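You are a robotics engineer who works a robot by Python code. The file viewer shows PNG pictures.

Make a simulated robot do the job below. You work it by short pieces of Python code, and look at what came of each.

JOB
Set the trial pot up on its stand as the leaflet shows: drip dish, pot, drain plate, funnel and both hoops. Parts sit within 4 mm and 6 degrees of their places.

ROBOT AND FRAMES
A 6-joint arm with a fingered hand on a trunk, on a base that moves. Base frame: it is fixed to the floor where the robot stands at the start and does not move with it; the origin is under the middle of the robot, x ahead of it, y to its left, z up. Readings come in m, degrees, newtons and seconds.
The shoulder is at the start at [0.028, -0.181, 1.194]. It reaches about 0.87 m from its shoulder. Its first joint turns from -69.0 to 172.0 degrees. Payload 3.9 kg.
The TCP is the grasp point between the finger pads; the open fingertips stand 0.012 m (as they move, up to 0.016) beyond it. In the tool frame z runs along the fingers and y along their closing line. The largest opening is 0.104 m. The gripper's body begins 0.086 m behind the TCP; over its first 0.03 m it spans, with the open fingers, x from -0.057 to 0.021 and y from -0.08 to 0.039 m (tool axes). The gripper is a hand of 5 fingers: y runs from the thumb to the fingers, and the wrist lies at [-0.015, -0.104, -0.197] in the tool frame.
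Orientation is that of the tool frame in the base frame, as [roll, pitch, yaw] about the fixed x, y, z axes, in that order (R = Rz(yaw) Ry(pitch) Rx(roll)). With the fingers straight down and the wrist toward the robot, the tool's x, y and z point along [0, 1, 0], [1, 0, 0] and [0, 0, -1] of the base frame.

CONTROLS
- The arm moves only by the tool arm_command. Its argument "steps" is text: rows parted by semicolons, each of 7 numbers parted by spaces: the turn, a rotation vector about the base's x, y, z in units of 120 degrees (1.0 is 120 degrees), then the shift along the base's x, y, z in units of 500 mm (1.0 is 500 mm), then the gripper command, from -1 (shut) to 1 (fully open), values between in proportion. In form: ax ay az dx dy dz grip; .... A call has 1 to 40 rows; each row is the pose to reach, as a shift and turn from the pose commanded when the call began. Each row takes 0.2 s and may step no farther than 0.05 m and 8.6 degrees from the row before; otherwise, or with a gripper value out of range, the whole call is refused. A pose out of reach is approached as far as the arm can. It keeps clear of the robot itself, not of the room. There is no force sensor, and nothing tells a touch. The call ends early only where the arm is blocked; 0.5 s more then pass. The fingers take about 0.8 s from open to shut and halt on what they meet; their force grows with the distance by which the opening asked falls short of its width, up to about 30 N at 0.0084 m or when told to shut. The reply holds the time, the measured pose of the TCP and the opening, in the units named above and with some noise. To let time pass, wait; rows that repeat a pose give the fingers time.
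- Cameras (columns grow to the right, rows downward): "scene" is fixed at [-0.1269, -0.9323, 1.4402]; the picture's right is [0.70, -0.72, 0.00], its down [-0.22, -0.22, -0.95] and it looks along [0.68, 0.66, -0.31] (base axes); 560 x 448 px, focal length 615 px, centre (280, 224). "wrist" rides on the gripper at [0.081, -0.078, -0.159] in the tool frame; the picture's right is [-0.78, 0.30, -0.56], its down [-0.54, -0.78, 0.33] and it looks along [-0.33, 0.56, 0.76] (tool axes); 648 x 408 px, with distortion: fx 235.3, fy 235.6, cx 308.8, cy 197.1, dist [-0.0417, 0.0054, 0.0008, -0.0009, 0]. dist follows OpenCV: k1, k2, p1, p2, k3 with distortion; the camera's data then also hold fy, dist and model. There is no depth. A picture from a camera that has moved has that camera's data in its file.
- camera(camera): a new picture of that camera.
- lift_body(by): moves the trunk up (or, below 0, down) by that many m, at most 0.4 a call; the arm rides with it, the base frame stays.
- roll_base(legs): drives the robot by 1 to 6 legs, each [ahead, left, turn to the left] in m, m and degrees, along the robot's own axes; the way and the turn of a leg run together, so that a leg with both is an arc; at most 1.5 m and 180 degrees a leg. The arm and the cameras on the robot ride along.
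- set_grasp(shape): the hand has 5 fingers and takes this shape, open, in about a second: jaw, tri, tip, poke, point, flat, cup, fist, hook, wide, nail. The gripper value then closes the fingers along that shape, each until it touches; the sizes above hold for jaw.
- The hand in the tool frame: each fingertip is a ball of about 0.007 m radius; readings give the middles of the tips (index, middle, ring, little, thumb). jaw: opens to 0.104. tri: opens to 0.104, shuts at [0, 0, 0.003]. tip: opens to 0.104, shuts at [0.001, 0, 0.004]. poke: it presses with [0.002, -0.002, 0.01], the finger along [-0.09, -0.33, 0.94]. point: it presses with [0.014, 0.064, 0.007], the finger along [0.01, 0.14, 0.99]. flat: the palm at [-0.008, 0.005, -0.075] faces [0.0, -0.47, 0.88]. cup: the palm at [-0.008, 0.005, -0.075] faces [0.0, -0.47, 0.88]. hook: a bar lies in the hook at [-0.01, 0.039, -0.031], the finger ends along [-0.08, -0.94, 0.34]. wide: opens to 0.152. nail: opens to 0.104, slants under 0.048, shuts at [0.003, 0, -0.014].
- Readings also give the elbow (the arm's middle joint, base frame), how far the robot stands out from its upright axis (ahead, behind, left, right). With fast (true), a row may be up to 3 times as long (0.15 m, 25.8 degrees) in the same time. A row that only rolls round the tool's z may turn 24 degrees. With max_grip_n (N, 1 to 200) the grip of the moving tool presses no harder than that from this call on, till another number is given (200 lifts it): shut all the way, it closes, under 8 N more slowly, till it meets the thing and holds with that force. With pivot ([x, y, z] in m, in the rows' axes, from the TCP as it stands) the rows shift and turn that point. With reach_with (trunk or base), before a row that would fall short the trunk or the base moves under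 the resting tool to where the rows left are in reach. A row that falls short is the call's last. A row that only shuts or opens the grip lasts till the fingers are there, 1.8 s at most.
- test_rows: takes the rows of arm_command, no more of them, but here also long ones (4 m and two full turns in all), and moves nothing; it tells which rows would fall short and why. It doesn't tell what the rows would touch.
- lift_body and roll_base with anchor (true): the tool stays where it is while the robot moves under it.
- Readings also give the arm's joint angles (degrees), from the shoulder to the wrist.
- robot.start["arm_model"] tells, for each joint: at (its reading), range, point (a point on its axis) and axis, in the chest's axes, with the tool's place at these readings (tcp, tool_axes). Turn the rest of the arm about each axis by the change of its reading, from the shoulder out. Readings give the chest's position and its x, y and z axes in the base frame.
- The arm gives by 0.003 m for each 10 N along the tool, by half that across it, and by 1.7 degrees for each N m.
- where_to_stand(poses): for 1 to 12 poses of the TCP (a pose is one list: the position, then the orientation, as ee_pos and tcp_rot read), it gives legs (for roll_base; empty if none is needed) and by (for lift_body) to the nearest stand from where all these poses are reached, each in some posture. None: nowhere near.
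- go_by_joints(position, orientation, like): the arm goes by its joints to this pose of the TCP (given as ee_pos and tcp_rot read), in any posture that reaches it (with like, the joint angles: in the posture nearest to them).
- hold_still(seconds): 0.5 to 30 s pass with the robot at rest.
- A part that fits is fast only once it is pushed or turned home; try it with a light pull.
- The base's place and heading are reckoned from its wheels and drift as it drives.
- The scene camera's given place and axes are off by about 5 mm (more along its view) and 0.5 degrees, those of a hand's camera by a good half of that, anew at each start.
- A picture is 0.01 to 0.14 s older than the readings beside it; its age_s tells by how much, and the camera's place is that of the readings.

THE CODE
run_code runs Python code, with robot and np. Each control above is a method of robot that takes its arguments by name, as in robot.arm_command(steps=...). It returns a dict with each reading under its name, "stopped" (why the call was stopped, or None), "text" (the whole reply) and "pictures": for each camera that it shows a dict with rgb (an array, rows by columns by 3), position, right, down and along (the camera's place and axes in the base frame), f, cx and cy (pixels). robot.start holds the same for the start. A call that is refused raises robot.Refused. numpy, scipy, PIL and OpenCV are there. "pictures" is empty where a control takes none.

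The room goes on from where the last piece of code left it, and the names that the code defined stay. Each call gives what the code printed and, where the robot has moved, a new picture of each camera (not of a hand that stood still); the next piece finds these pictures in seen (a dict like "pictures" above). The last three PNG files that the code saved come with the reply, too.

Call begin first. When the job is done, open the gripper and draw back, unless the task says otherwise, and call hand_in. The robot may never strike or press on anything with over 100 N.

Request:
begin()

```text
The code runs in /workdir/runs/start0.
time: 0.0
ee_pos: [0.4432, -0.4032, 1.2342]
tcp_rot: [-179.9, 0.0, 90.0]
opening: 0.1035
shape: jaw
fingertips: [[0.0058, 0.0578, 0.003], [-0.0109, 0.0589, 0.0039], [-0.0286, 0.0592, 0.0], [-0.0429, 0.0566, -0.0187], [0.0, -0.0584, 0.0015]]
joint angles: [12.2, 136.3, 0.0, 110.6, 125.0, -47.9, 19.1]
elbow: [0.0228, -0.4124, 1.4348]
trunk travel left (down, up): [-0.3, 0.157]
robot x, y, heading: [0.0032, 0.0001, 0.0]
stands out: [0.519, 0.284, 0.284, 0.49]
chest position: [-0.0123, -0.0048, 1.1954]
chest axes: [[0.9978, 0.0002, -0.0667], [0.0, 1.0, 0.0035], [0.0667, -0.0035, 0.9978]]
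at 0 s; pictures: scene, wrist
```

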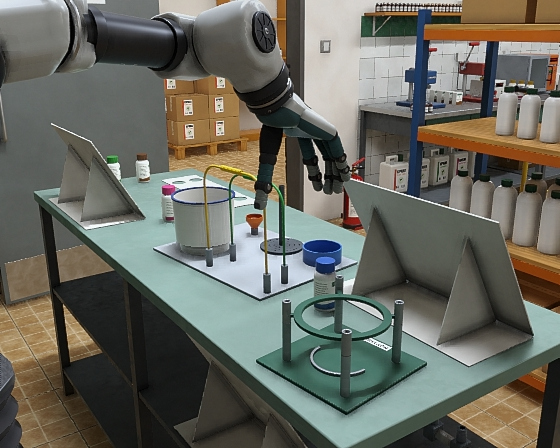

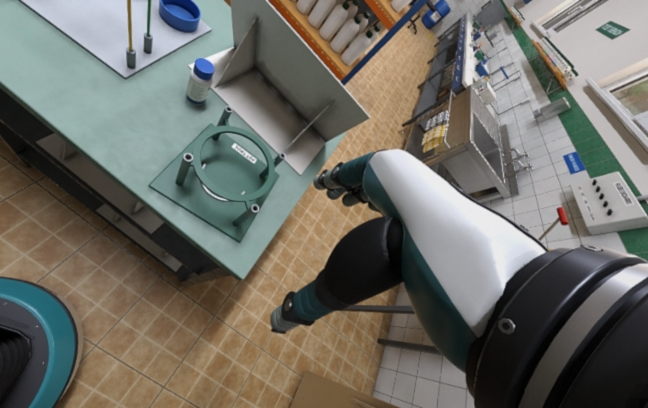

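```python
from PIL import Image
import cv2
print({k:(v if k!='pictures' else None) for k,v in robot.start.items()})
P=robot.start['pictures']
for c in P:
    print(c,{k:v for k,v in P[c].items() if k!='rgb'})
def save(img,name,s=2,box=None):
    im=Image.fromarray(img)
    if box: im=im.crop(box)
    im=im.resize((int(im.width*s),int(im.height*s)),Image.LANCZOS); im.save(name)
save(P['scene']['rgb'],'a.png',3,(100,130,460,430))
save(P['scene']['rgb'],'b.png',2.5)
save(P['wrist']['rgb'],'c.png',2.5)
```

```text
{'stopped': None, 'text': 'time: 0.0\nee_pos: [0.4432, -0.4032, 1.2342]\ntcp_rot: [-179.9, 0.0, 90.0]\nopening: 0.1035\nshape: jaw\nfingertips: [[0.0058, 0.0578, 0.003], [-0.0109, 0.0589, 0.0039], [-0.0286, 0.0592, 0.0], [-0.0429, 0.0566, -0.0187], [0.0, -0.0584, 0.0015]]\njoint angles: [12.2, 136.3, 0.0, 110.6, 125.0, -47.9, 19.1]\nelbow: [0.0228, -0.4124, 1.4348]\ntrunk travel left (down, up): [-0.3, 0.157]\nrobot x, y, heading: [0.0032, 0.0001, 0.0]\nstands out: [0.519, 0.284, 0.284, 0.49]\nchest position: [-0.0123, -0.0048, 1.1954]\nchest axes: [[0.9978, 0.0002, -0.0667], [0.0, 1.0, 0.0035], [0.0667, -0.0035, 0.9978]]', 'time': 0.0, 'ee_pos': [0.4432, -0.4032, 1.2342], 'tcp_rot': [-179.9, 0.0, 90.0], 'opening': 0.1035, 'shape': 'jaw', 'fingertips': [[0.0058, 0.0578, 0.003], [-0.0109, 0.0589, 0.0039], [-0.0286, 0.0592, 0.0], [-0.0429, 0.0566, -0.0187], [0.0, -0.0584, 0.0015]], 'joint angles': [12.2, 136.3, 0.0, 110.6, 125.0, -47.9, 19.1], 'elbow': [0.0228, -0.4124, 1.4348], 'trunk travel left (down, up)': [-0.3, 0.157], 'robot x, y, heading': [0.0032, 0.0001, 0.0], 'stands out': [0.519, 0.284, 0.284, 0.49], 'chest position': [-0.0123, -0.0048, 1.1954], 'chest axes': [[0.9978, 0.0002, -0.0667], [0.0, 1.0, 0.0035], [0.0667, -0.0035, 0.9978]], 'pictures': None, 'arm_model':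 {'at': [12.22, 136.33, 0.0, 110.6, 125.0, -47.88, 19.08], 'range': [[-66.0, 170.0], [-23.0, 147.0], [0.0, 0.0], [2.0, 144.0], [-164.0, 164.0], [-115.0, 115.0], [-172.0, 172.0]], 'point': [[0.0394, -0.1074, 0.0014], [0.0393, -0.1771, 0.0017], [0.0241, -0.2454, 0.0721], [0.0177, -0.4048, 0.2427], [0.1176, -0.4005, 0.2598], [0.3326, -0.4088, 0.2629], [0.3685, -0.409, 0.2212]], 'axis': [[-0.0002, -1.0, 0.0035], [-0.9772, -0.0005, -0.2122], [0.0, 0.0, 0.0], [-0.1463, 0.7257, 0.6723], [0.9688, 0.2426, -0.051], [0.2478, -0.9437, 0.2193], [0.6536, -0.0043, -0.7568]], 'slides': [False, False, False, False, False, False, False], 'tcp': [0.4499, -0.3949, 0.0729], 'tool_axes': [[-0.0004, 1.0, -0.006], [0.9978, 0.0008, 0.0665], [0.0665, -0.006, -0.9978]]}}
scene {'position': array([-0.1269, -0.9323,  1.4402]), 'right': array([ 0.6984, -0.7157,  0.    ]), 'down': array([-0.2238, -0.2183, -0.9499]), 'along': array([ 0.6798,  0.6634, -0.3126]), 'f': 615.4, 'cx': 280.0, 'cy': 224.0, 'age_s': 0.052}
wrist {'position': array([ 0.3623, -0.3241,  1.3936]), 'right': array([ 0.2981, -0.7757,  0.5562]), 'down': array([-0.7765, -0.5359, -0.3314]), 'along': array([ 0.5552, -0.333 , -0.7621]), 'f': 235.3, 'cx': 308.8, 'cy': 197.1, 'fy': 235.6, 'dist': array([-0.0417,  0.0054,  0.0008, -0.0009,  0.    ]), 'model': 'radial', 'age_s': 0.04}
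at 0 s; pictures: a.png, b.png, c.png
```

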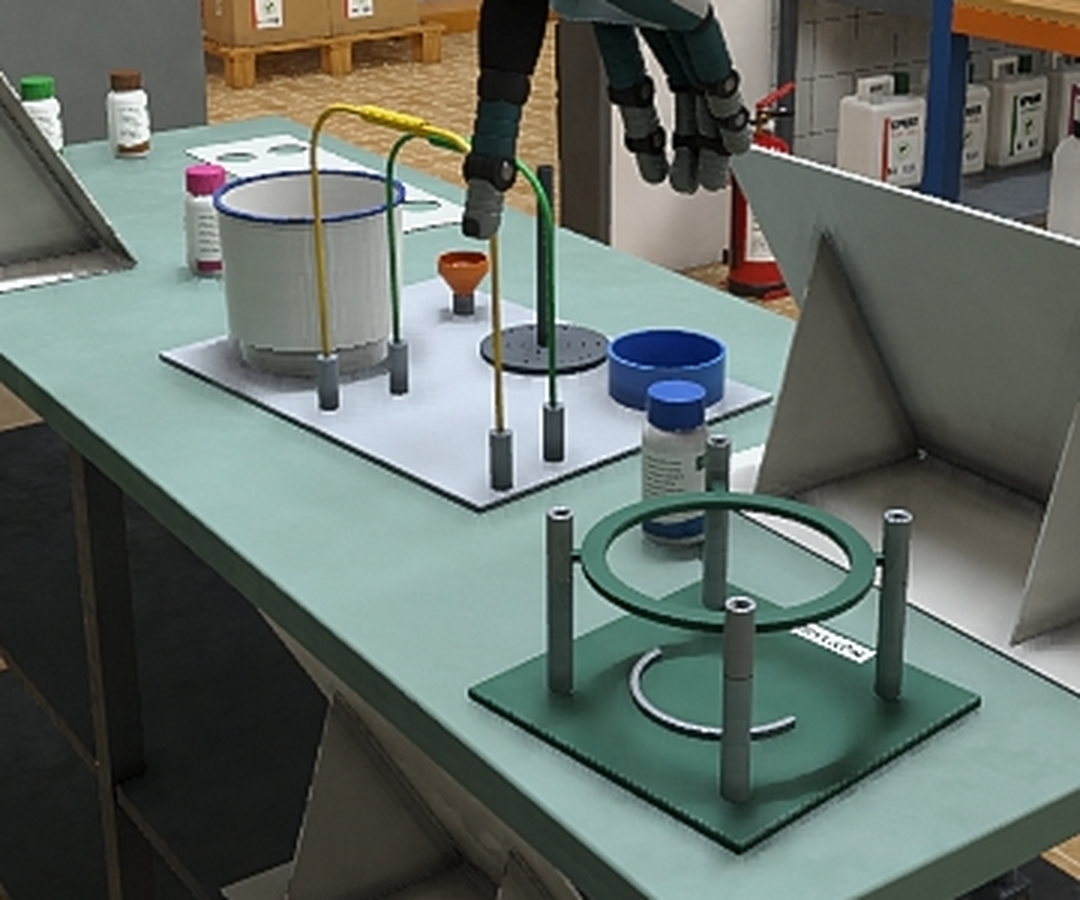

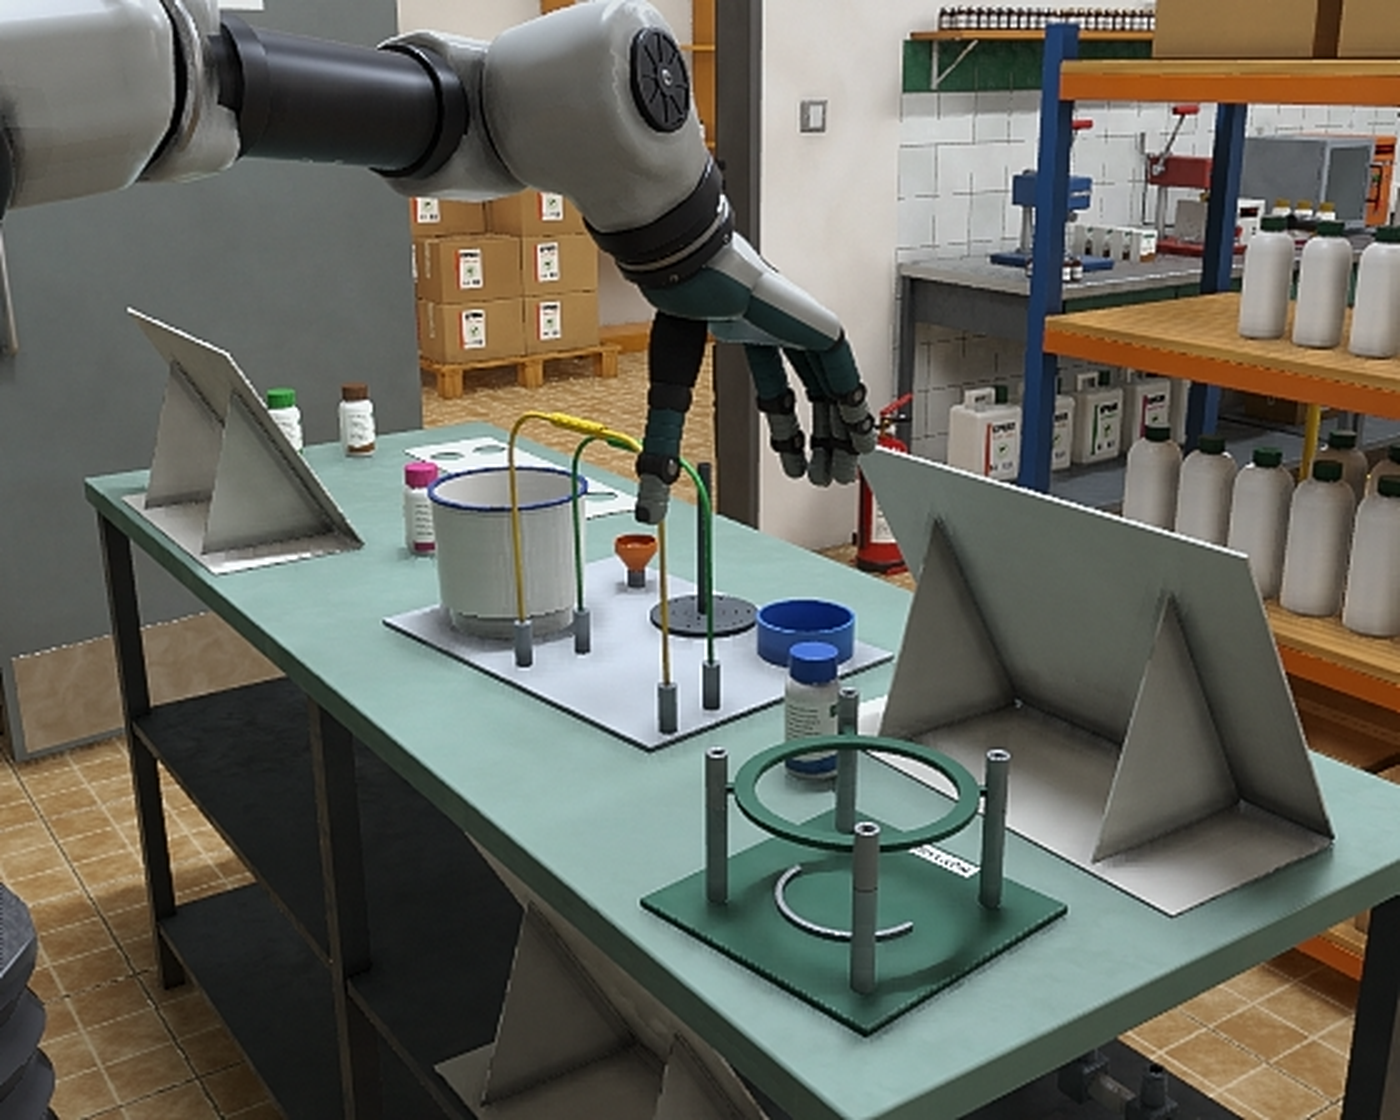

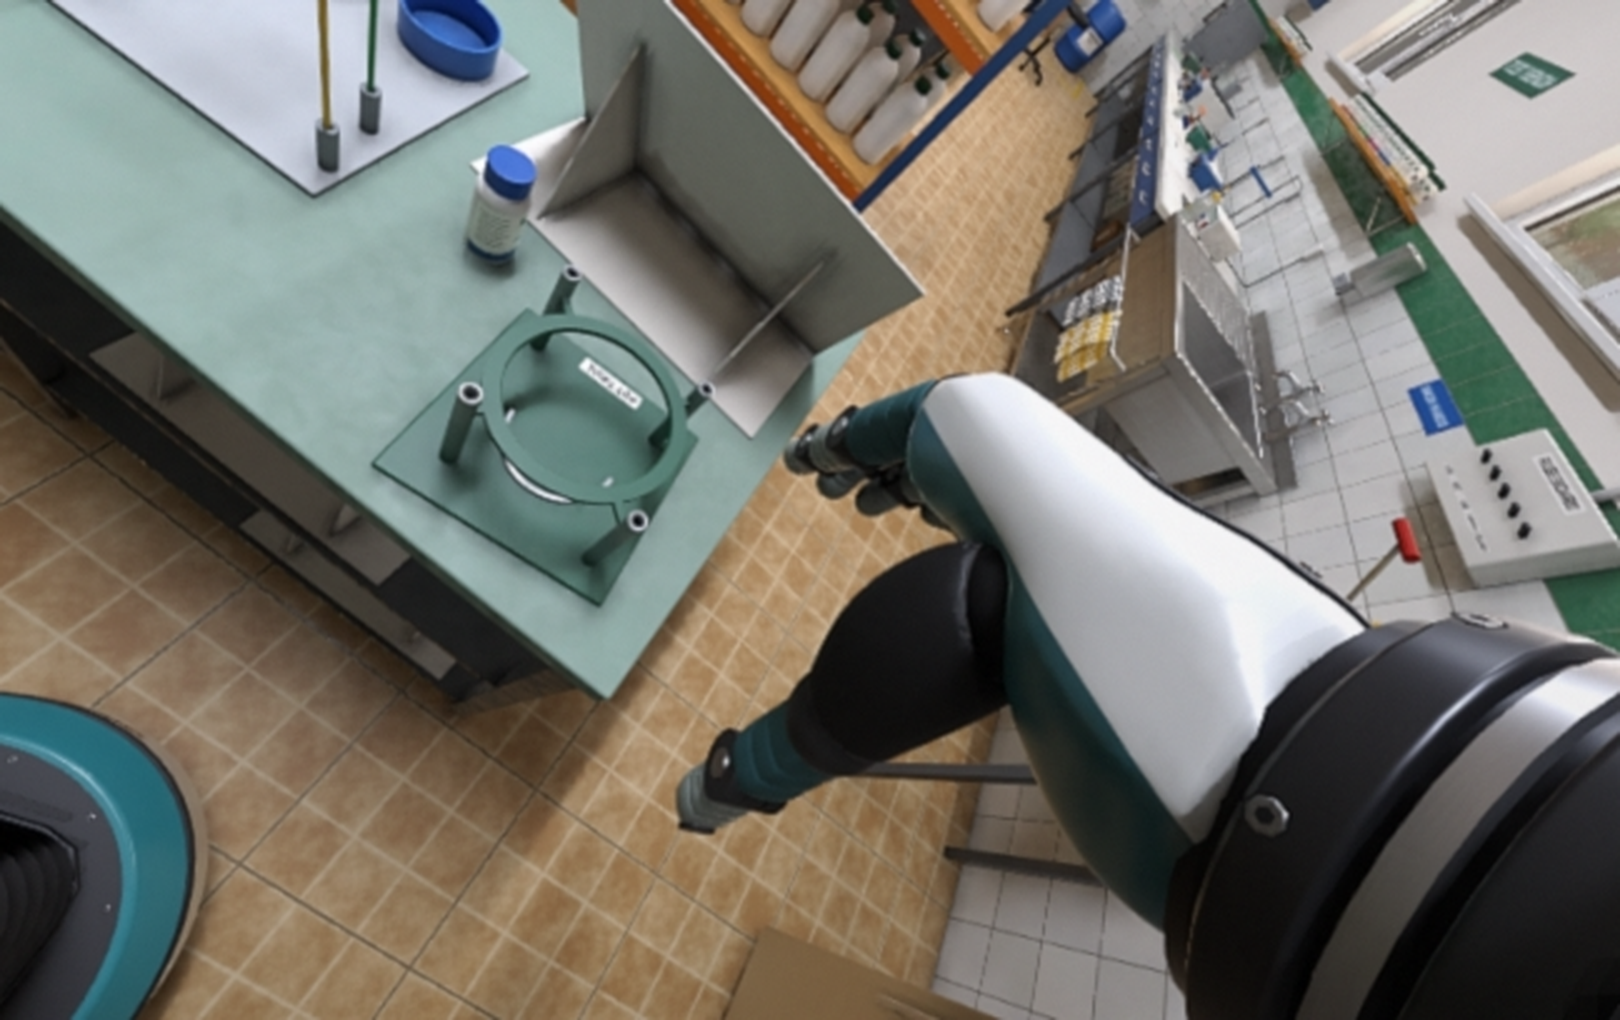

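```python
from scipy.spatial.transform import Rotation as Rot
import json,time
def Kd(c):
    K=np.array([[c['f'],0,c['cx']],[0,c.get('fy',c['f']),c['cy']],[0,0,1.]])
    d=np.array(c.get('dist',np.zeros(5)),float)
    return K,d
def Rc(c):
    M=np.stack([c['right'],c['down'],c['along']],1)
    u,s,vt=np.linalg.svd(M); return u@vt
def ray(c,uv):
    K,d=Kd(c)
    p=cv2.undistortPointsIter(np.array([[uv]],float),K,d,None,None,(3,50,1e-9))[0,0]
    v=Rc(c)@np.array([p[0],p[1],1.]); return np.array(c['position']),v/np.linalg.norm(v)
def proj(c,X):
    X=np.atleast_2d(np.array(X,float))
    K,d=Kd(c); Y=(X-c['position'])@Rc(c)
    p,_=cv2.projectPoints(Y,np.zeros(3),np.zeros(3),K,d); return p[:,0,:]
def tri(obs):
    A=np.zeros((3,3));b=np.zeros(3)
    for c,uv in obs:
        o,v=ray(c,uv); M=np.eye(3)-np.outer(v,v); A+=M;b+=M@o
    X=np.linalg.solve(A,b)
    return X,[np.round(proj(c,X)[0]-uv,1) for c,uv in obs]
def onz(c,uv,z):
    o,v=ray(c,uv); return o+v*(z-o[2])/v[2]
S0=P['scene'];W0=P['wrist']
def sa(u,v): return (100+u/3-.33,130+v/3-.33)
def wc(u,v): return (u/2.5-.3,v/2.5-.3)
for n,a,b in [('pl',(561,512),(470,393)),('pn',(740,604),(637,520)),('pr',(897,516),(706,390)),('pf',(718,440),(571,272)),
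 ('base l',(469,692),(374,463)),('base n',(740,848),(600,602)),('tray n',(481,509),(314,194)),('tray r',(772,398),(528,74)),('ysock',(501,432),(328,127)),('gsock',(553,405),(371,90)),('cap',(676,390),(511,165))]:
    X,e=tri([(S0,sa(*a)),(W0,wc(*b))]); print(n,X.round(4),e)
```

```text
pl [ 0.5855 -0.255   0.9763] [array([ 0.6, -0.2]), array([-0.7,  0.2])]
pn [ 0.5664 -0.404   0.9798] [array([ 1.3, -0.7]), array([-1.1,  0.5])]
pr [ 0.7125 -0.4033  0.9813] [array([ 1.3, -1.1]), array([-1.2,  0.6])]
pf [ 0.7349 -0.2528  0.9768] [array([ 1.2, -0.8]), array([-1.2,  0.5])]
base l [ 0.5481 -0.2137  0.8553] [array([ 0.4, -0.1]), array([-0.4,  0.1])]
base n [ 0.5358 -0.433   0.8597] [array([ 1.1, -0.5]), array([-0.7,  0.4])]
tray n [ 0.7432 -0.0212  0.848 ] [array([ 0.2, -0.1]), array([-0.3,  0. ])]
tray r [ 1.0725 -0.0432  0.8511] [array([ 1. , -0.7]), array([-0.9,  0.4])]
ysock [ 0.777  -0.0096  0.8969] [array([ 0.5, -0.2]), array([-0.6,  0.1])]
gsock [ 0.8433 -0.0014  0.8979] [array([ 0.8, -0.3]), array([-0.9,  0.2])]
cap [ 0.8099 -0.154   0.9624] [array([ 0.9, -0.6]), array([-1. ,  0.4])]
at 0 s; pictures: none, as the robot has not moved
```

```python
def sb(u,v): return (u/2.5-.3,v/2.5-.3)
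for n,a in [('bench far-left front',(85,480)),('bench far back',(478,424)),('bench near',(880,1085)),('bench right back',(1400,795)),
 ('sheet1',(400,451)),('sheet2',(492,437)),('sheet3',(637,500)),('sheet4',(590,516)),
 ('easelL1',(122,497)),('easelL2',(216,574)),('easelL3',(363,546)),
 ('easelR1',(1175,914)),('easelR2',(1334,840)),('easelR3',(870,755)),
 ('tray l',(384,622)),('tray n',(652,748)),('tray r',(893,657)),('tray f',(617,558)),
 ('pot',(510,622)),('funnel',(636,584)),('plate',(705,617)),('dish',(806,650)),('pink',(422,552)),('blue',(812,772)),('brown',(358,453))]:
    print(n,onz(S0,sb(*a),0.85).round(3))
print(onz(W0,wc(610,698),0.85),onz(W0,wc(0,205),0.85))
```

```text
bench far-left front [0.799 1.227 0.85 ]
bench far back [1.421 1.102 0.85 ]
bench near [ 0.508 -0.463  0.85 ]
bench right back [ 1.116 -0.539  0.85 ]
sheet1 [1.221 1.042 0.85 ]
sheet2 [1.38  1.012 0.85 ]
sheet3 [1.288 0.573 0.85 ]
sheet4 [1.19  0.561 0.85 ]
easelL1 [0.794 1.102 0.85 ]
easelL2 [0.715 0.7   0.85 ]
easelL3 [0.901 0.667 0.85 ]
easelR1 [ 0.811 -0.496  0.85 ]
easelR2 [ 1.001 -0.532  0.85 ]
easelR3 [ 0.867 -0.172  0.85 ]
tray l [0.761 0.419 0.85 ]
tray n [ 0.742 -0.023  0.85 ]
tray r [ 1.068 -0.043  0.85 ]
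tray f [1.092 0.402 0.85 ]
pot [0.857 0.32  0.85 ]
funnel [1.041 0.314 0.85 ]
plate [1.018 0.178 0.85 ]
dish [1.02  0.034 0.85 ]
pink [0.938 0.594 0.85 ]
blue [ 0.805 -0.157  0.85 ]
brown [1.168 1.078 0.85 ]
[ 0.46799032 -0.48429847  0.85      ] [0.57900078 0.08781683 0.85      ]
at 0 s; pictures: none, as the robot has not moved
```

```python
save(S0['rgb'],'a.png',8,(140,150,290,240))
save(S0['rgb'],'b.png',4,(30,250,330,448))
```

```text
at 0 s; pictures: a.png, b.png
```

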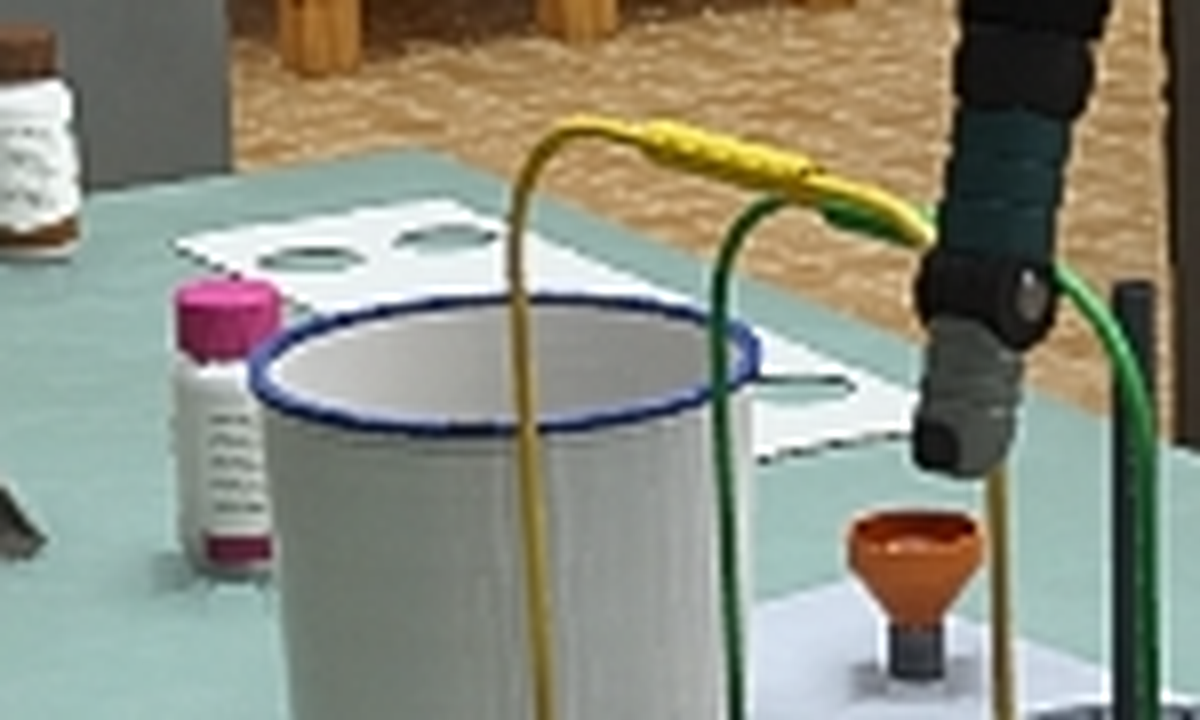

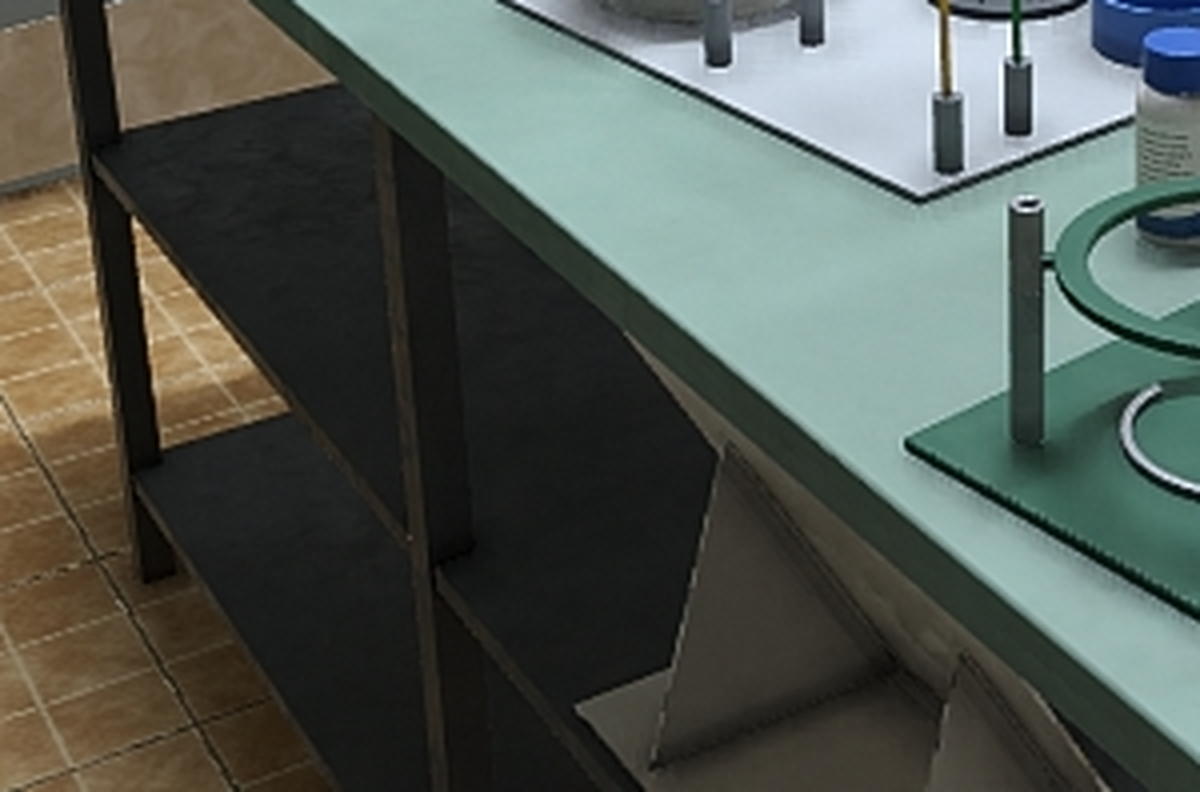

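```python
for n,a in [('box corner',(768,928)),('leg1',(948,850)),('wall foot',(935,985)),('wall foot2',(985,700)),('sink leg',(1012,365)),('rack post',(862,208)),('benches',(1085,110)),('base edge',(195,850))]:
    print(n,onz(W0,wc(*a),0.0).round(2),onz(W0,wc(*a),0.3).round(2))
print(tri([(S0,sb(1055,75)),(W0,wc(1040,15))]))
def topview(c,z,x0,x1,y0,y1,res):
    xs=np.arange(x1,x0,-res); ys=np.arange(y1,y0,-res)
    Xg,Yg=np.meshgrid(xs,ys,indexing='ij')
    X=np.stack([Xg.ravel(),Yg.ravel(),np.full(Xg.size,z)],1)
    Y=(X-c['position'])@Rc(c)
    K,d=Kd(c)
    zz=np.maximum(Y[:,2],1e-3); a=Y[:,0]/zz; b=Y[:,1]/zz; r2=a*a+b*b
    f=1+d[0]*r2+d[1]*r2*r2
    u=K[0,0]*(a*f+2*d[2]*a*b+d[3]*(r2+2*a*a))+K[0,2]; v=K[1,1]*(b*f+d[2]*(r2+2*b*b)+2*d[3]*a*b)+K[1,2]
    u[Y[:,2]<0.01]=-1e3
    u=np.clip(u,-1e3,1e4); v=np.clip(v,-1e3,1e4)
    return cv2.remap(c['rgb'],u.reshape(Xg.shape).astype('f'),v.reshape(Xg.shape).astype('f'),cv2.INTER_CUBIC)
def grid(im,x1,y1,res,step,col=(255,0,0)):
    im=im.copy();H,W=im.shape[:2]
    for k in range(int(np.floor((x1-H*res)/step)),int(np.ceil(x1/step))+1):
        r=int(round((x1-k*step)/res))
        if 0<=r<H:
            im[r,::4]=col; cv2.putText(im,'%.2f'%(k*step),(2,r-2),0,0.45,col,1,cv2.LINE_AA)
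    for k in range(int(np.floor((y1-W*res)/step)),int(np.ceil(y1/step))+1):
        q=int(round((y1-k*step)/res))
        if 0<=q<W:
            im[::4,q]=col; cv2.putText(im,'%.2f'%(k*step),(q+2,12),0,0.45,col,1,cv2.LINE_AA)
    return im
im=grid(topview(W0,0,-0.8,3,-2.5,0.8,0.004),3,0.8,0.004,0.5); Image.fromarray(im).save('a.png')
```

```text
box corner [ 0.32 -1.33  0.  ] [ 0.33 -1.11  0.3 ]
leg1 [ 0.65 -1.9   0.  ] [ 0.59 -1.56  0.3 ]
wall foot [ 0.32 -1.92  0.  ] [ 0.33 -1.57  0.3 ]
wall foot2 [ 1.16 -1.98  0.  ] [ 0.99 -1.63  0.3 ]
sink leg [ 2.93 -1.94  0.  ] [ 2.38 -1.59  0.3 ]
rack post [ 3.02 -0.84  0.  ] [ 2.45 -0.73  0.3 ]
benches [ 7.73 -2.69  0.  ] [ 6.15 -2.18  0.3 ]
base edge [ 0.14 -0.21  0.  ] [ 0.19 -0.24  0.3 ]
(array([ 0.71494278, -0.39594592,  1.38279297]), [array([-9. , 31.1]), array([ 44.1, -35.1])])
at 0 s; pictures: a.png
```

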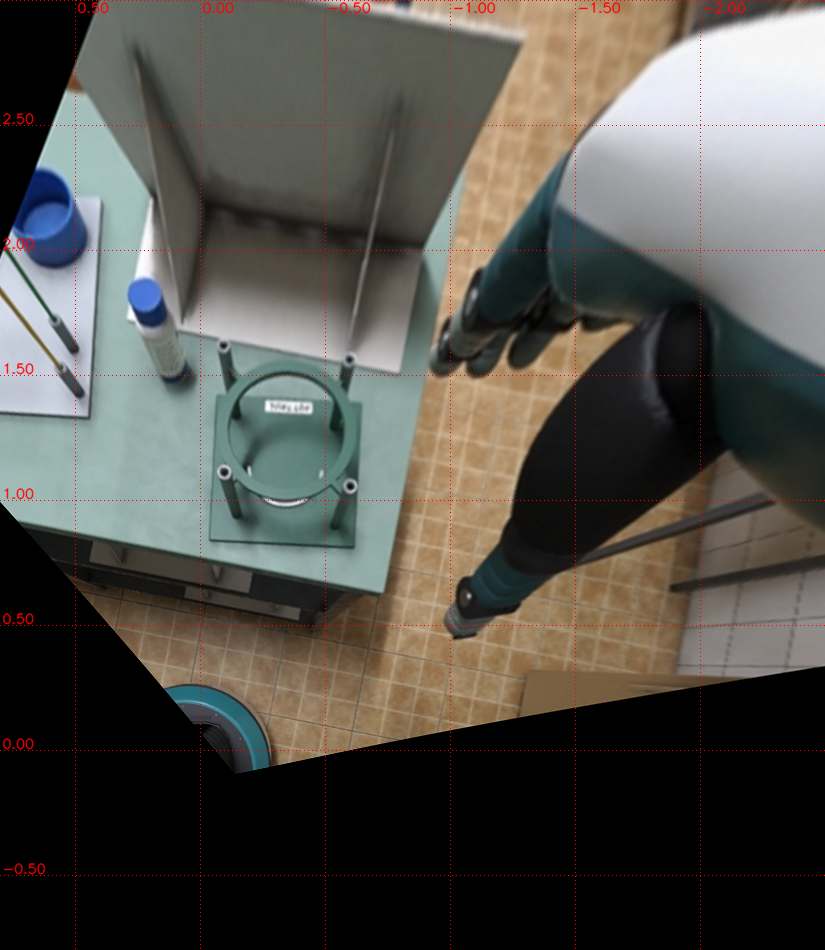

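```python
def RfromE(e): return Rot.from_euler('xyz',e,degrees=True).as_matrix()
def EfromR(R): return Rot.from_matrix(R).as_euler('xyz',degrees=True)
def Rz(a): return Rot.from_euler('z',a,degrees=True).as_matrix()
def Rx(a): return Rot.from_euler('x',a,degrees=True).as_matrix()
def Ry(a): return Rot.from_euler('y',a,degrees=True).as_matrix()
R0=np.array([[0,1,0],[1,0,0],[0,0,-1.]]).T
class St: pass
st=St(); st.p=np.array(robot.start['ee_pos']); st.R=RfromE(robot.start['tcp_rot']); st.g=1.0; st.last=robot.start
def show(r):
    print('t',r['time'],'pos',r['ee_pos'],'rot',r['tcp_rot'],'open',r['opening'],'J',r['joint angles'],'base',r['robot x, y, heading'],'stopped',r['stopped'])
def sync(r):
    st.p=np.array(r['ee_pos']); st.R=RfromE(r['tcp_rot']); st.last=r
def mkrows(wps,step=0.03,ang=6.0):
    rows=[];p0,Ra,g0=st.p,st.R,st.g
    for (p,R,g) in wps:
        p=np.array(p,float)
        rv=Rot.from_matrix(R@Ra.T).as_rotvec()
        n=max(1,int(np.ceil(max(np.linalg.norm(p-p0)/step,np.degrees(np.linalg.norm(rv))/ang)-1e-9)))
        for i in range(1,n+1):
            s=i/n
            rows.append((p0+(p-p0)*s,Rot.from_rotvec(rv*s).as_matrix()@Ra,g0+(g-g0)*s))
        p0,Ra,g0=p,R,g
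    return rows
def fmt(rows):
    out=[]
    for p,R,g in rows:
        rv=np.degrees(Rot.from_matrix(R@st.R.T).as_rotvec())/120; d=(p-st.p)/0.5
        out.append(' '.join('%.6f'%v for v in [*rv,*d,g]))
    return '; '.join(out)
def runrows(rows,quiet=False,**kw):
    r=None
    while rows:
        ch,rows=rows[:40],rows[40:]
        r=robot.arm_command(steps=fmt(ch),**kw); st.last=r
        st.p,st.R,st.g=ch[-1][0].copy(),ch[-1][1].copy(),ch[-1][2]
        if r['stopped']:
            print('STOPPED',r['text']); sync(r); break
    if not quiet: show(r)
    return r
def move(p=None,R=None,g=None,step=0.03,ang=6.0,**kw):
    p=st.p if p is None else p; R=st.R if R is None else R; g=st.g if g is None else g
    return runrows(mkrows([(p,R,g)],step,ang),**kw)
def test(wps):
    rows=[(np.array(p,float),R,st.g) for p,R,*_ in wps]
    r=robot.test_rows(steps=fmt(rows)); return r['text']
def cam(n='wrist'):
    r=robot.camera(camera=n); st.last=r; return r['pictures'][n]
print(test([(st.p,Rz(-40)@st.R)]))
print(test([([0.35,-0.45,1.3],Rz(-70)@st.R)]))
print(test([(st.p,Rz(60)@st.R)]))
```

```text
every row is in reach
fingertips at the last pose, as now bent (base frame): [[0.491, -0.435, 1.233], [0.48, -0.448, 1.232], [0.469, -0.461, 1.236], [0.458, -0.472, 1.255], [0.397, -0.364, 1.234]]
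every row is in reach
fingertips at the last pose, as now bent (base frame): [[0.375, -0.501, 1.299], [0.359, -0.508, 1.298], [0.343, -0.514, 1.302], [0.328, -0.517, 1.321], [0.329, -0.394, 1.3]]
would fall short: row 1 (row 1: joint 4 at its end (1 is at the shoulder); short by 0.001 m and 22.0 degrees; another posture of the arm reaches the last pose; with reach_with the robot looks for a place from which the rows are in reach)
fingertips at the last pose, as now bent (base frame): [[0.466, -0.349, 1.233], [0.481, -0.357, 1.232], [0.496, -0.365, 1.236], [0.508, -0.374, 1.255], [0.413, -0.453, 1.234]]
at 0 s; pictures: scene, wrist
```

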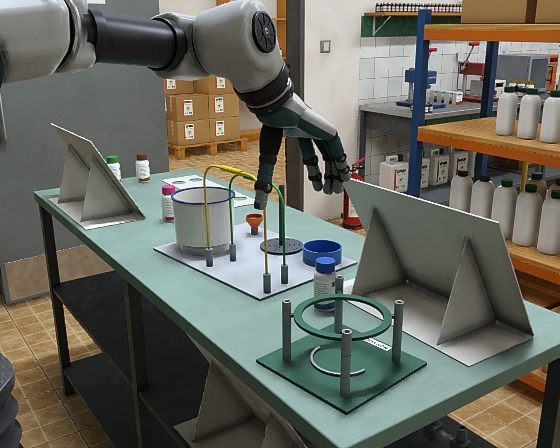

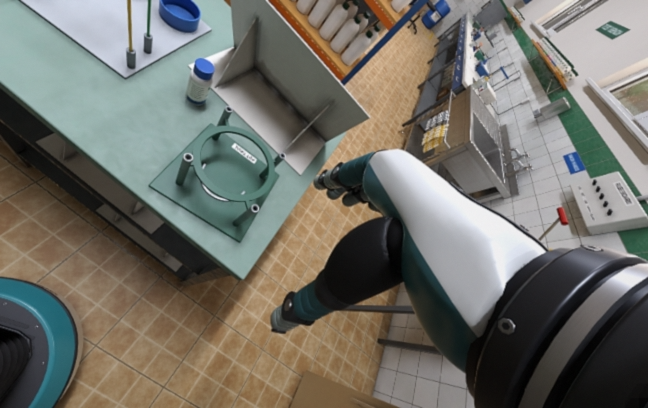

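```python
r=move([0.35,-0.45,1.3],Rz(-90)@R0)
W1=r['pictures']['wrist']
save(W1['rgb'],'a.png',2)
im=grid(topview(W1,0,-1.5,2,-2.5,0.8,0.004),2,0.8,0.004,0.5); Image.fromarray(im).save('b.png')
```

```text
t 3.0 pos [0.3749, -0.439, 1.2807] rot [-179.9, -0.1, 25.5] open 0.1035 J [15.5, 147.6, 0.0, 116.3, 109.9, -74.6, 87.3] base [0.0032, 0.0001, 0.0] stopped None
Traceback (most recent call last):
  File "code7", line 3, in <module>
    W1=r['pictures']['wrist']
       ~~~~~~~~~~~~~^^^^^^^^^
KeyError: 'wrist'
at 3 s; pictures: scene, wrist
```

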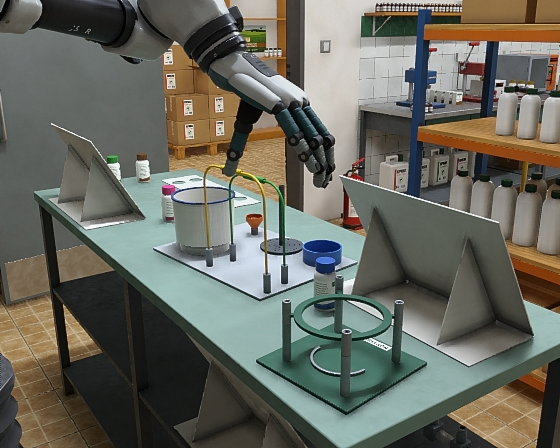

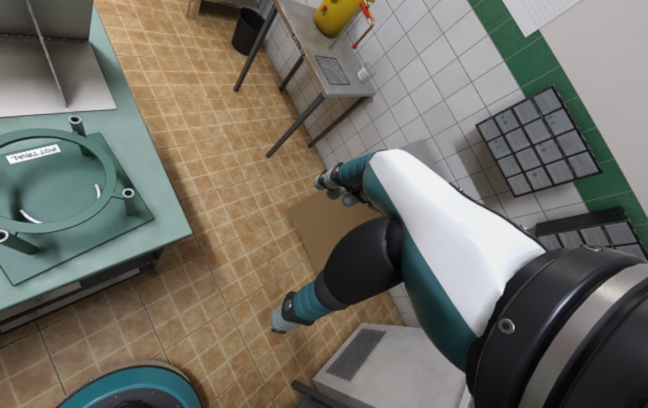

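```python
print(r['text']); print(r.keys(), r['pictures'].keys())
W1=seen['wrist']
save(W1['rgb'],'a.png',2)
im=grid(topview(W1,0,-1.5,2,-2.5,0.8,0.004),2,0.8,0.004,0.5); Image.fromarray(im).save('b.png')
```

```text
time: 3.0
ee_pos: [0.3749, -0.439, 1.2807]
tcp_rot: [-179.9, -0.1, 25.5]
opening: 0.1035
shape: jaw
fingertips: [[0.0058, 0.0578, 0.003], [-0.0109, 0.0589, 0.0039], [-0.0286, 0.0592, 0.0], [-0.0429, 0.0566, -0.0187], [0.0, -0.0584, 0.0015]]
joint angles: [15.5, 147.6, 0.0, 116.3, 109.9, -74.6, 87.3]
elbow: [0.0006, -0.3583, 1.4727]
out of reach, approached as far as the arm can: row 12 (row 12: joint 2 at its end (1 is at the shoulder); short by 0.004 m and 3.0 degrees)
joints allow a turn about the tool's z of: [0.0, -110.0]
trunk travel left (down, up): [-0.3, 0.157]
robot x, y, heading: [0.0032, 0.0001, 0.0]
stands out: [0.416, 0.284, 0.284, 0.519]
chest position: [-0.0125, -0.0046, 1.1954]
chest axes: [[0.9978, 0.0002, -0.0665], [0.0, 1.0, 0.0033], [0.0665, -0.0033, 0.9978]]
dict_keys(['stopped', 'text', 'time', 'ee_pos', 'tcp_rot', 'opening', 'shape', 'fingertips', 'joint angles', 'elbow', 'out of reach, approached as far as the arm can', "joints allow a turn about the tool's z of", 'trunk travel left (down, up)', 'robot x, y, heading', 'stands out', 'chest position', 'chest axes', 'pictures']) dict_keys([])
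at 3 s; pictures: a.png, b.png
```

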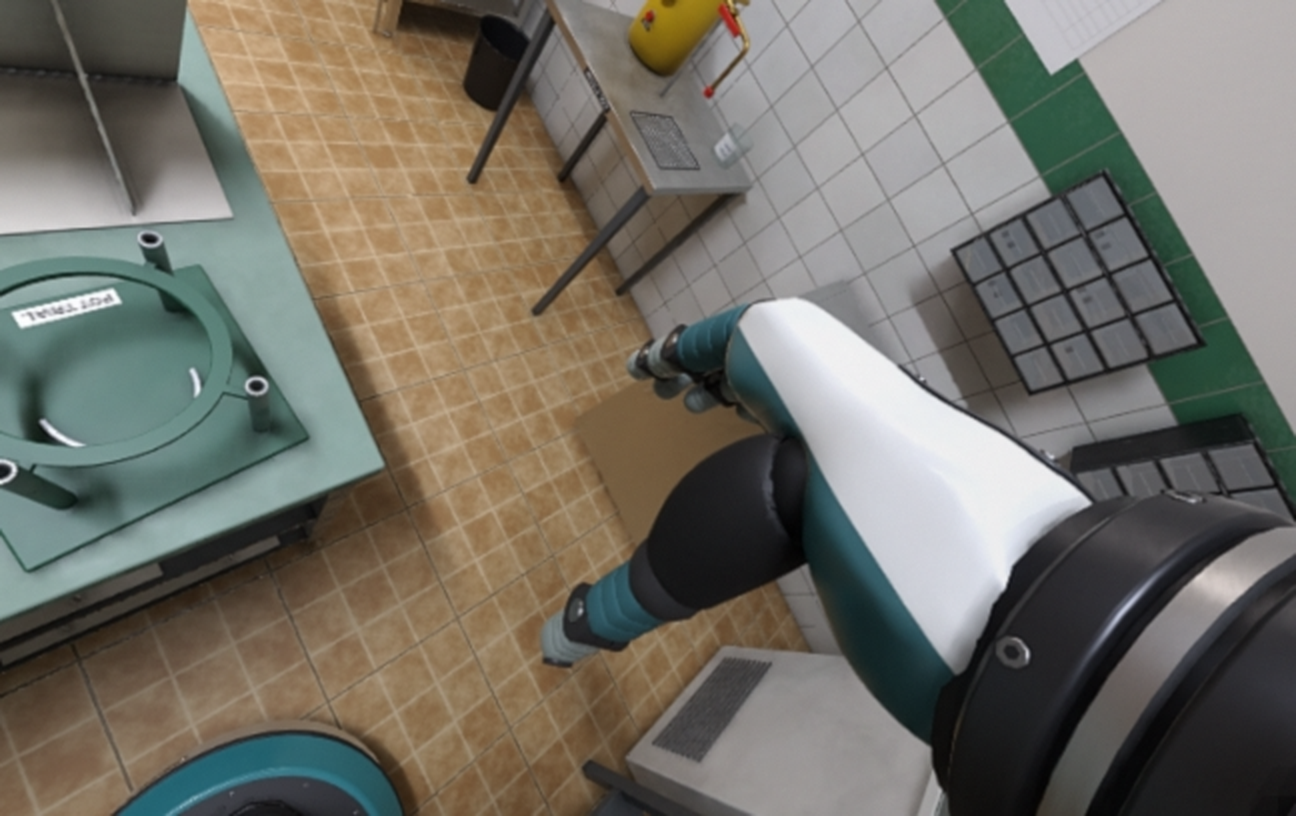

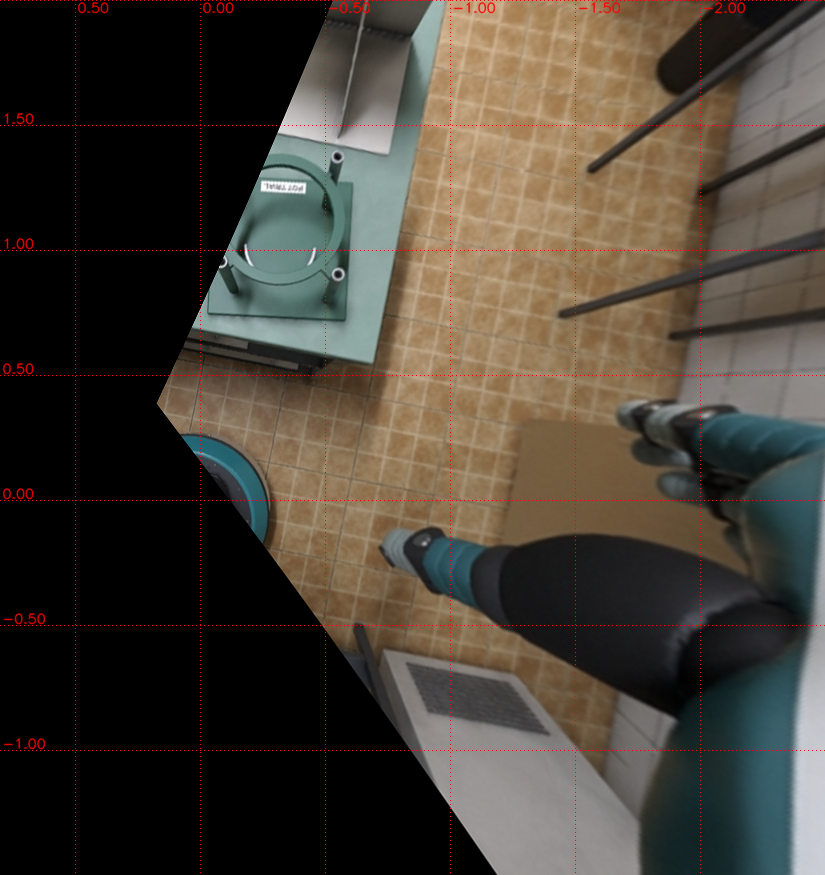

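```python
def runrows(rows,quiet=False,**kw):
    r=None
    while rows:
        ch,rows=rows[:40],rows[40:]
        r=robot.arm_command(steps=fmt(ch),**kw); st.last=r
        st.p,st.R,st.g=ch[-1][0].copy(),ch[-1][1].copy(),ch[-1][2]
        bad=[k for k in r if 'out of reach' in k or 'short' in k]
        if r['stopped'] or bad:
            print('STOPPED',r['stopped'],[(k,r[k]) for k in bad]); sync(r); st.fail=True; break
        st.fail=False
    if not quiet: show(r)
    return r
sync(r)
r=move([0.45,-0.33,1.27],R0)
def drive(legs,**kw):
    r=robot.roll_base(legs=legs,**kw); sync(r); show(r); return r
r=drive([[-0.05,-0.8,0]])
print(r['text'])
```

```text
STOPPED None [('out of reach, approached as far as the arm can', 'row 3 (row 3: joint 2 at its end (1 is at the shoulder); short by 0.014 m and 6.0 degrees)')]
t 4.8 pos [0.3864, -0.42, 1.2778] rot [179.7, -0.6, 37.3] open 0.1035 J [16.9, 147.5, 0.0, 118.2, 110.6, -67.6, 79.0] base [0.0032, 0.0001, 0.0] stopped None
t 10.5 pos [0.3348, -1.2122, 1.2779] rot [179.8, -0.5, 37.5] open 0.1035 J [16.9, 147.9, 0.0, 118.2, 110.9, -67.4, 78.9] base [-0.0544, -0.7936, 0.3] stopped None
time: 10.5
ee_pos: [0.3348, -1.2122, 1.2779]
tcp_rot: [179.8, -0.5, 37.5]
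opening: 0.1035
shape: jaw
fingertips: [[0.0058, 0.0578, 0.003], [-0.0109, 0.0589, 0.0039], [-0.0286, 0.0592, 0.0], [-0.0429, 0.0566, -0.0187], [0.0, -0.0584, 0.0015]]
joint angles: [16.9, 147.9, 0.0, 118.2, 110.9, -67.4, 78.9]
elbow: [-0.0553, -1.1532, 1.4729]
trunk travel left (down, up): [-0.3, 0.157]
robot x, y, heading: [-0.0544, -0.7936, 0.3]
stands out: [0.438, 0.284, 0.284, 0.502]
chest position: [-0.0649, -0.8001, 1.1956]
chest axes: [[0.9978, 0.0065, -0.0664], [-0.0063, 1.0, 0.0043], [0.0664, -0.0039, 0.9978]]
at 10 s; pictures: scene, wrist
```

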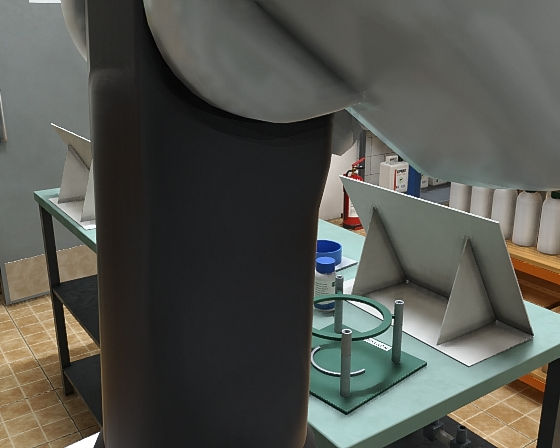

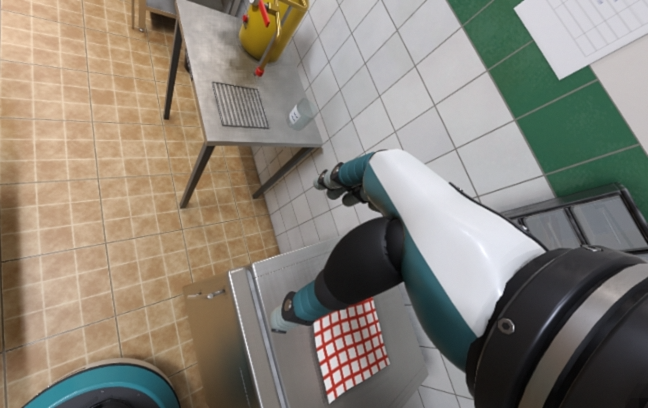

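```python
AM=robot.start['arm_model']
AT=np.array(AM['at']);RG=np.array(AM['range']);PT=np.array(AM['point']);AX=np.array(AM['axis'])
IDX=[0,1,3,4,5,6]
for i in IDX: AX[i]/=np.linalg.norm(AX[i])
TA=np.array(AM['tool_axes']).T; u_,s_,v_=np.linalg.svd(TA); TA=u_@v_; TP=np.array(AM['tcp'])
def rodr(a,th):
    K=np.array([[0,-a[2],a[1]],[a[2],0,-a[0]],[-a[1],a[0],0]]); return np.eye(3)+np.sin(th)*K+(1-np.cos(th))*K@K
def fk_c(q,full=False):
    R=np.eye(3);t=np.zeros(3);pts=[];axs=[]
    for i in IDX:
        pts.append(R@PT[i]+t);axs.append(R@AX[i])
        Ri=rodr(AX[i],np.radians(q[i]-AT[i])); ti=PT[i]-Ri@PT[i]
        t=R@ti+t;R=R@Ri
    if full: return R@TP+t,R@TA,np.array(pts),np.array(axs)
    return R@TP+t,R@TA
def chest(r=None):
    r=r or st.last
    C=np.array(r['chest axes']).T; u,s,v=np.linalg.svd(C); return np.array(r['chest position']),u@v
def fk(q,ch=None):
    c,C=ch or chest(); p,R=fk_c(q); return c+C@p,C@R
def ik(p,R,q0,ch=None,lim=True,it=60):
    c,C=ch or chest(); pc=C.T@(np.array(p)-c); Rt=C.T@R; q=np.array(q0,float)
    for k in range(it):
        pp,RR,pts,axs=fk_c(q,True)
        e=np.r_[pc-pp,0.3*Rot.from_matrix(Rt@RR.T).as_rotvec()]
        if np.linalg.norm(e)<1e-4: break
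        J=np.vstack([np.cross(axs,pp-pts).T,0.3*axs.T])
        dq=np.linalg.solve(J.T@J+1e-4*np.eye(6),J.T@e)
        m=np.abs(dq).max()
        if m>0.35: dq*=0.35/m
        q[IDX]+=np.degrees(dq)
        if lim: q=np.clip(q,RG[:,0],RG[:,1])
    return q,np.linalg.norm(e)
def margin(q): return np.minimum(q-RG[:,0],RG[:,1]-q)[IDX].min()
rng=np.random.default_rng(0)
def ikall(p,R,ch=None,n=25):
    sols=[]
    for k in range(n):
        q0=RG[:,0]+rng.random(7)*(RG[:,1]-RG[:,0])
        q,e=ik(p,R,q0,ch)
        if e<1e-3 and not any(np.abs(q-s).max()<3 for s in sols): sols.append(q)
    return sols
def curq(): return np.array(st.last['joint angles'])
p,R=fk(curq()); print(p,EfromR(R))
c,C=chest()
for q in ikall(c+np.array([0.46,-0.33,0.07]),R0): print(q.round(0),margin(q),(C@fk_c(q,True)[2][2]).round(2))
print(np.linalg.norm(PT[3]-PT[1]),np.linalg.norm(PT[5]-PT[3]),np.linalg.norm(TP-PT[5]))
print(TA.T@(PT[5]-TP),TA.T@(PT[6]-TP),TA.T@AX[6])
```

```text
[ 0.33551829 -1.20849597  1.28128227] [179.61074502  -0.49952796  37.61593468]
0.33225720458704877 0.3155725748540263 0.22372416051915361
[-0.01499664 -0.10441707 -0.19729338] [-0.01495995 -0.07136961 -0.15329787] [-5.31393395e-06  6.01837744e-01  7.98618388e-01]
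at 10 s; pictures: none, as the robot has not moved
```

```python
ch0=(np.array(robot.start['chest position']),chest(robot.start)[1])
print([q.round(0) for q in ikall(robot.start['ee_pos'],R0,ch0,40)])
t=time.time()
for z in [1.2,1.0,0.9]:
    print('z',z)
    for x in [0.8,0.7,0.6,0.5,0.4,0.3]:
        s=''
        for y in [0.2,0.1,0,-0.1,-0.2,-0.3,-0.4,-0.5,-0.6]:
            so=[]
            for q0 in [AT,[40,60,0,80,60,0,0],[20,20,0,80,-60,0,0]]:
                q,e=ik([x,y,z],R0,q0,ch0,it=30)
                if e<1e-3: so.append(margin(q))
            s+='%5s'%('%.0f'%max(so) if so else '.')
        print(x,s)
print(time.time()-t)
```

```text
[array([ 12., 136.,   0., 110., 124., -48.,  19.])]
z 1.2
0.8     .    .    .    .    .    .    .    .    .
0.7     .    .    1   10   17   20    .    .    .
0.6     .    .    .    .    .    .    1   11    .
0.5     .    .    .    .    .    .    3   12   13
0.4     .    .    .    .    .    4   20    .   38
0.3     .    .    .    .    .    .    .    .    .
z 1.0
0.8     .    .    .    .    .    .    .    .    .
0.7     .    .    .    8   20   29   35    .    .
0.6     .    .    .    2   11   12   19   26   30
0.5     .    .    .    .    .   14   27   36   25
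0.4     .    .    .    .    .    .    .    .    .
0.3     .    .    .    .    .    .    .    .    .
z 0.9
0.8     .    .    .    .    .    .    .    .    .
0.7     .    .    .    9   20   31   41    .    .
0.6     .    .    .    2   18   26   32   38   16
0.5     .    .    .    .   15   19   33   46   46
0.4     .    .    .    .    8    6    .    .    .
0.3     .    .    .    .    .    .    .    .    .
7.733919858932495
at 10 s; pictures: none, as the robot has not moved
```

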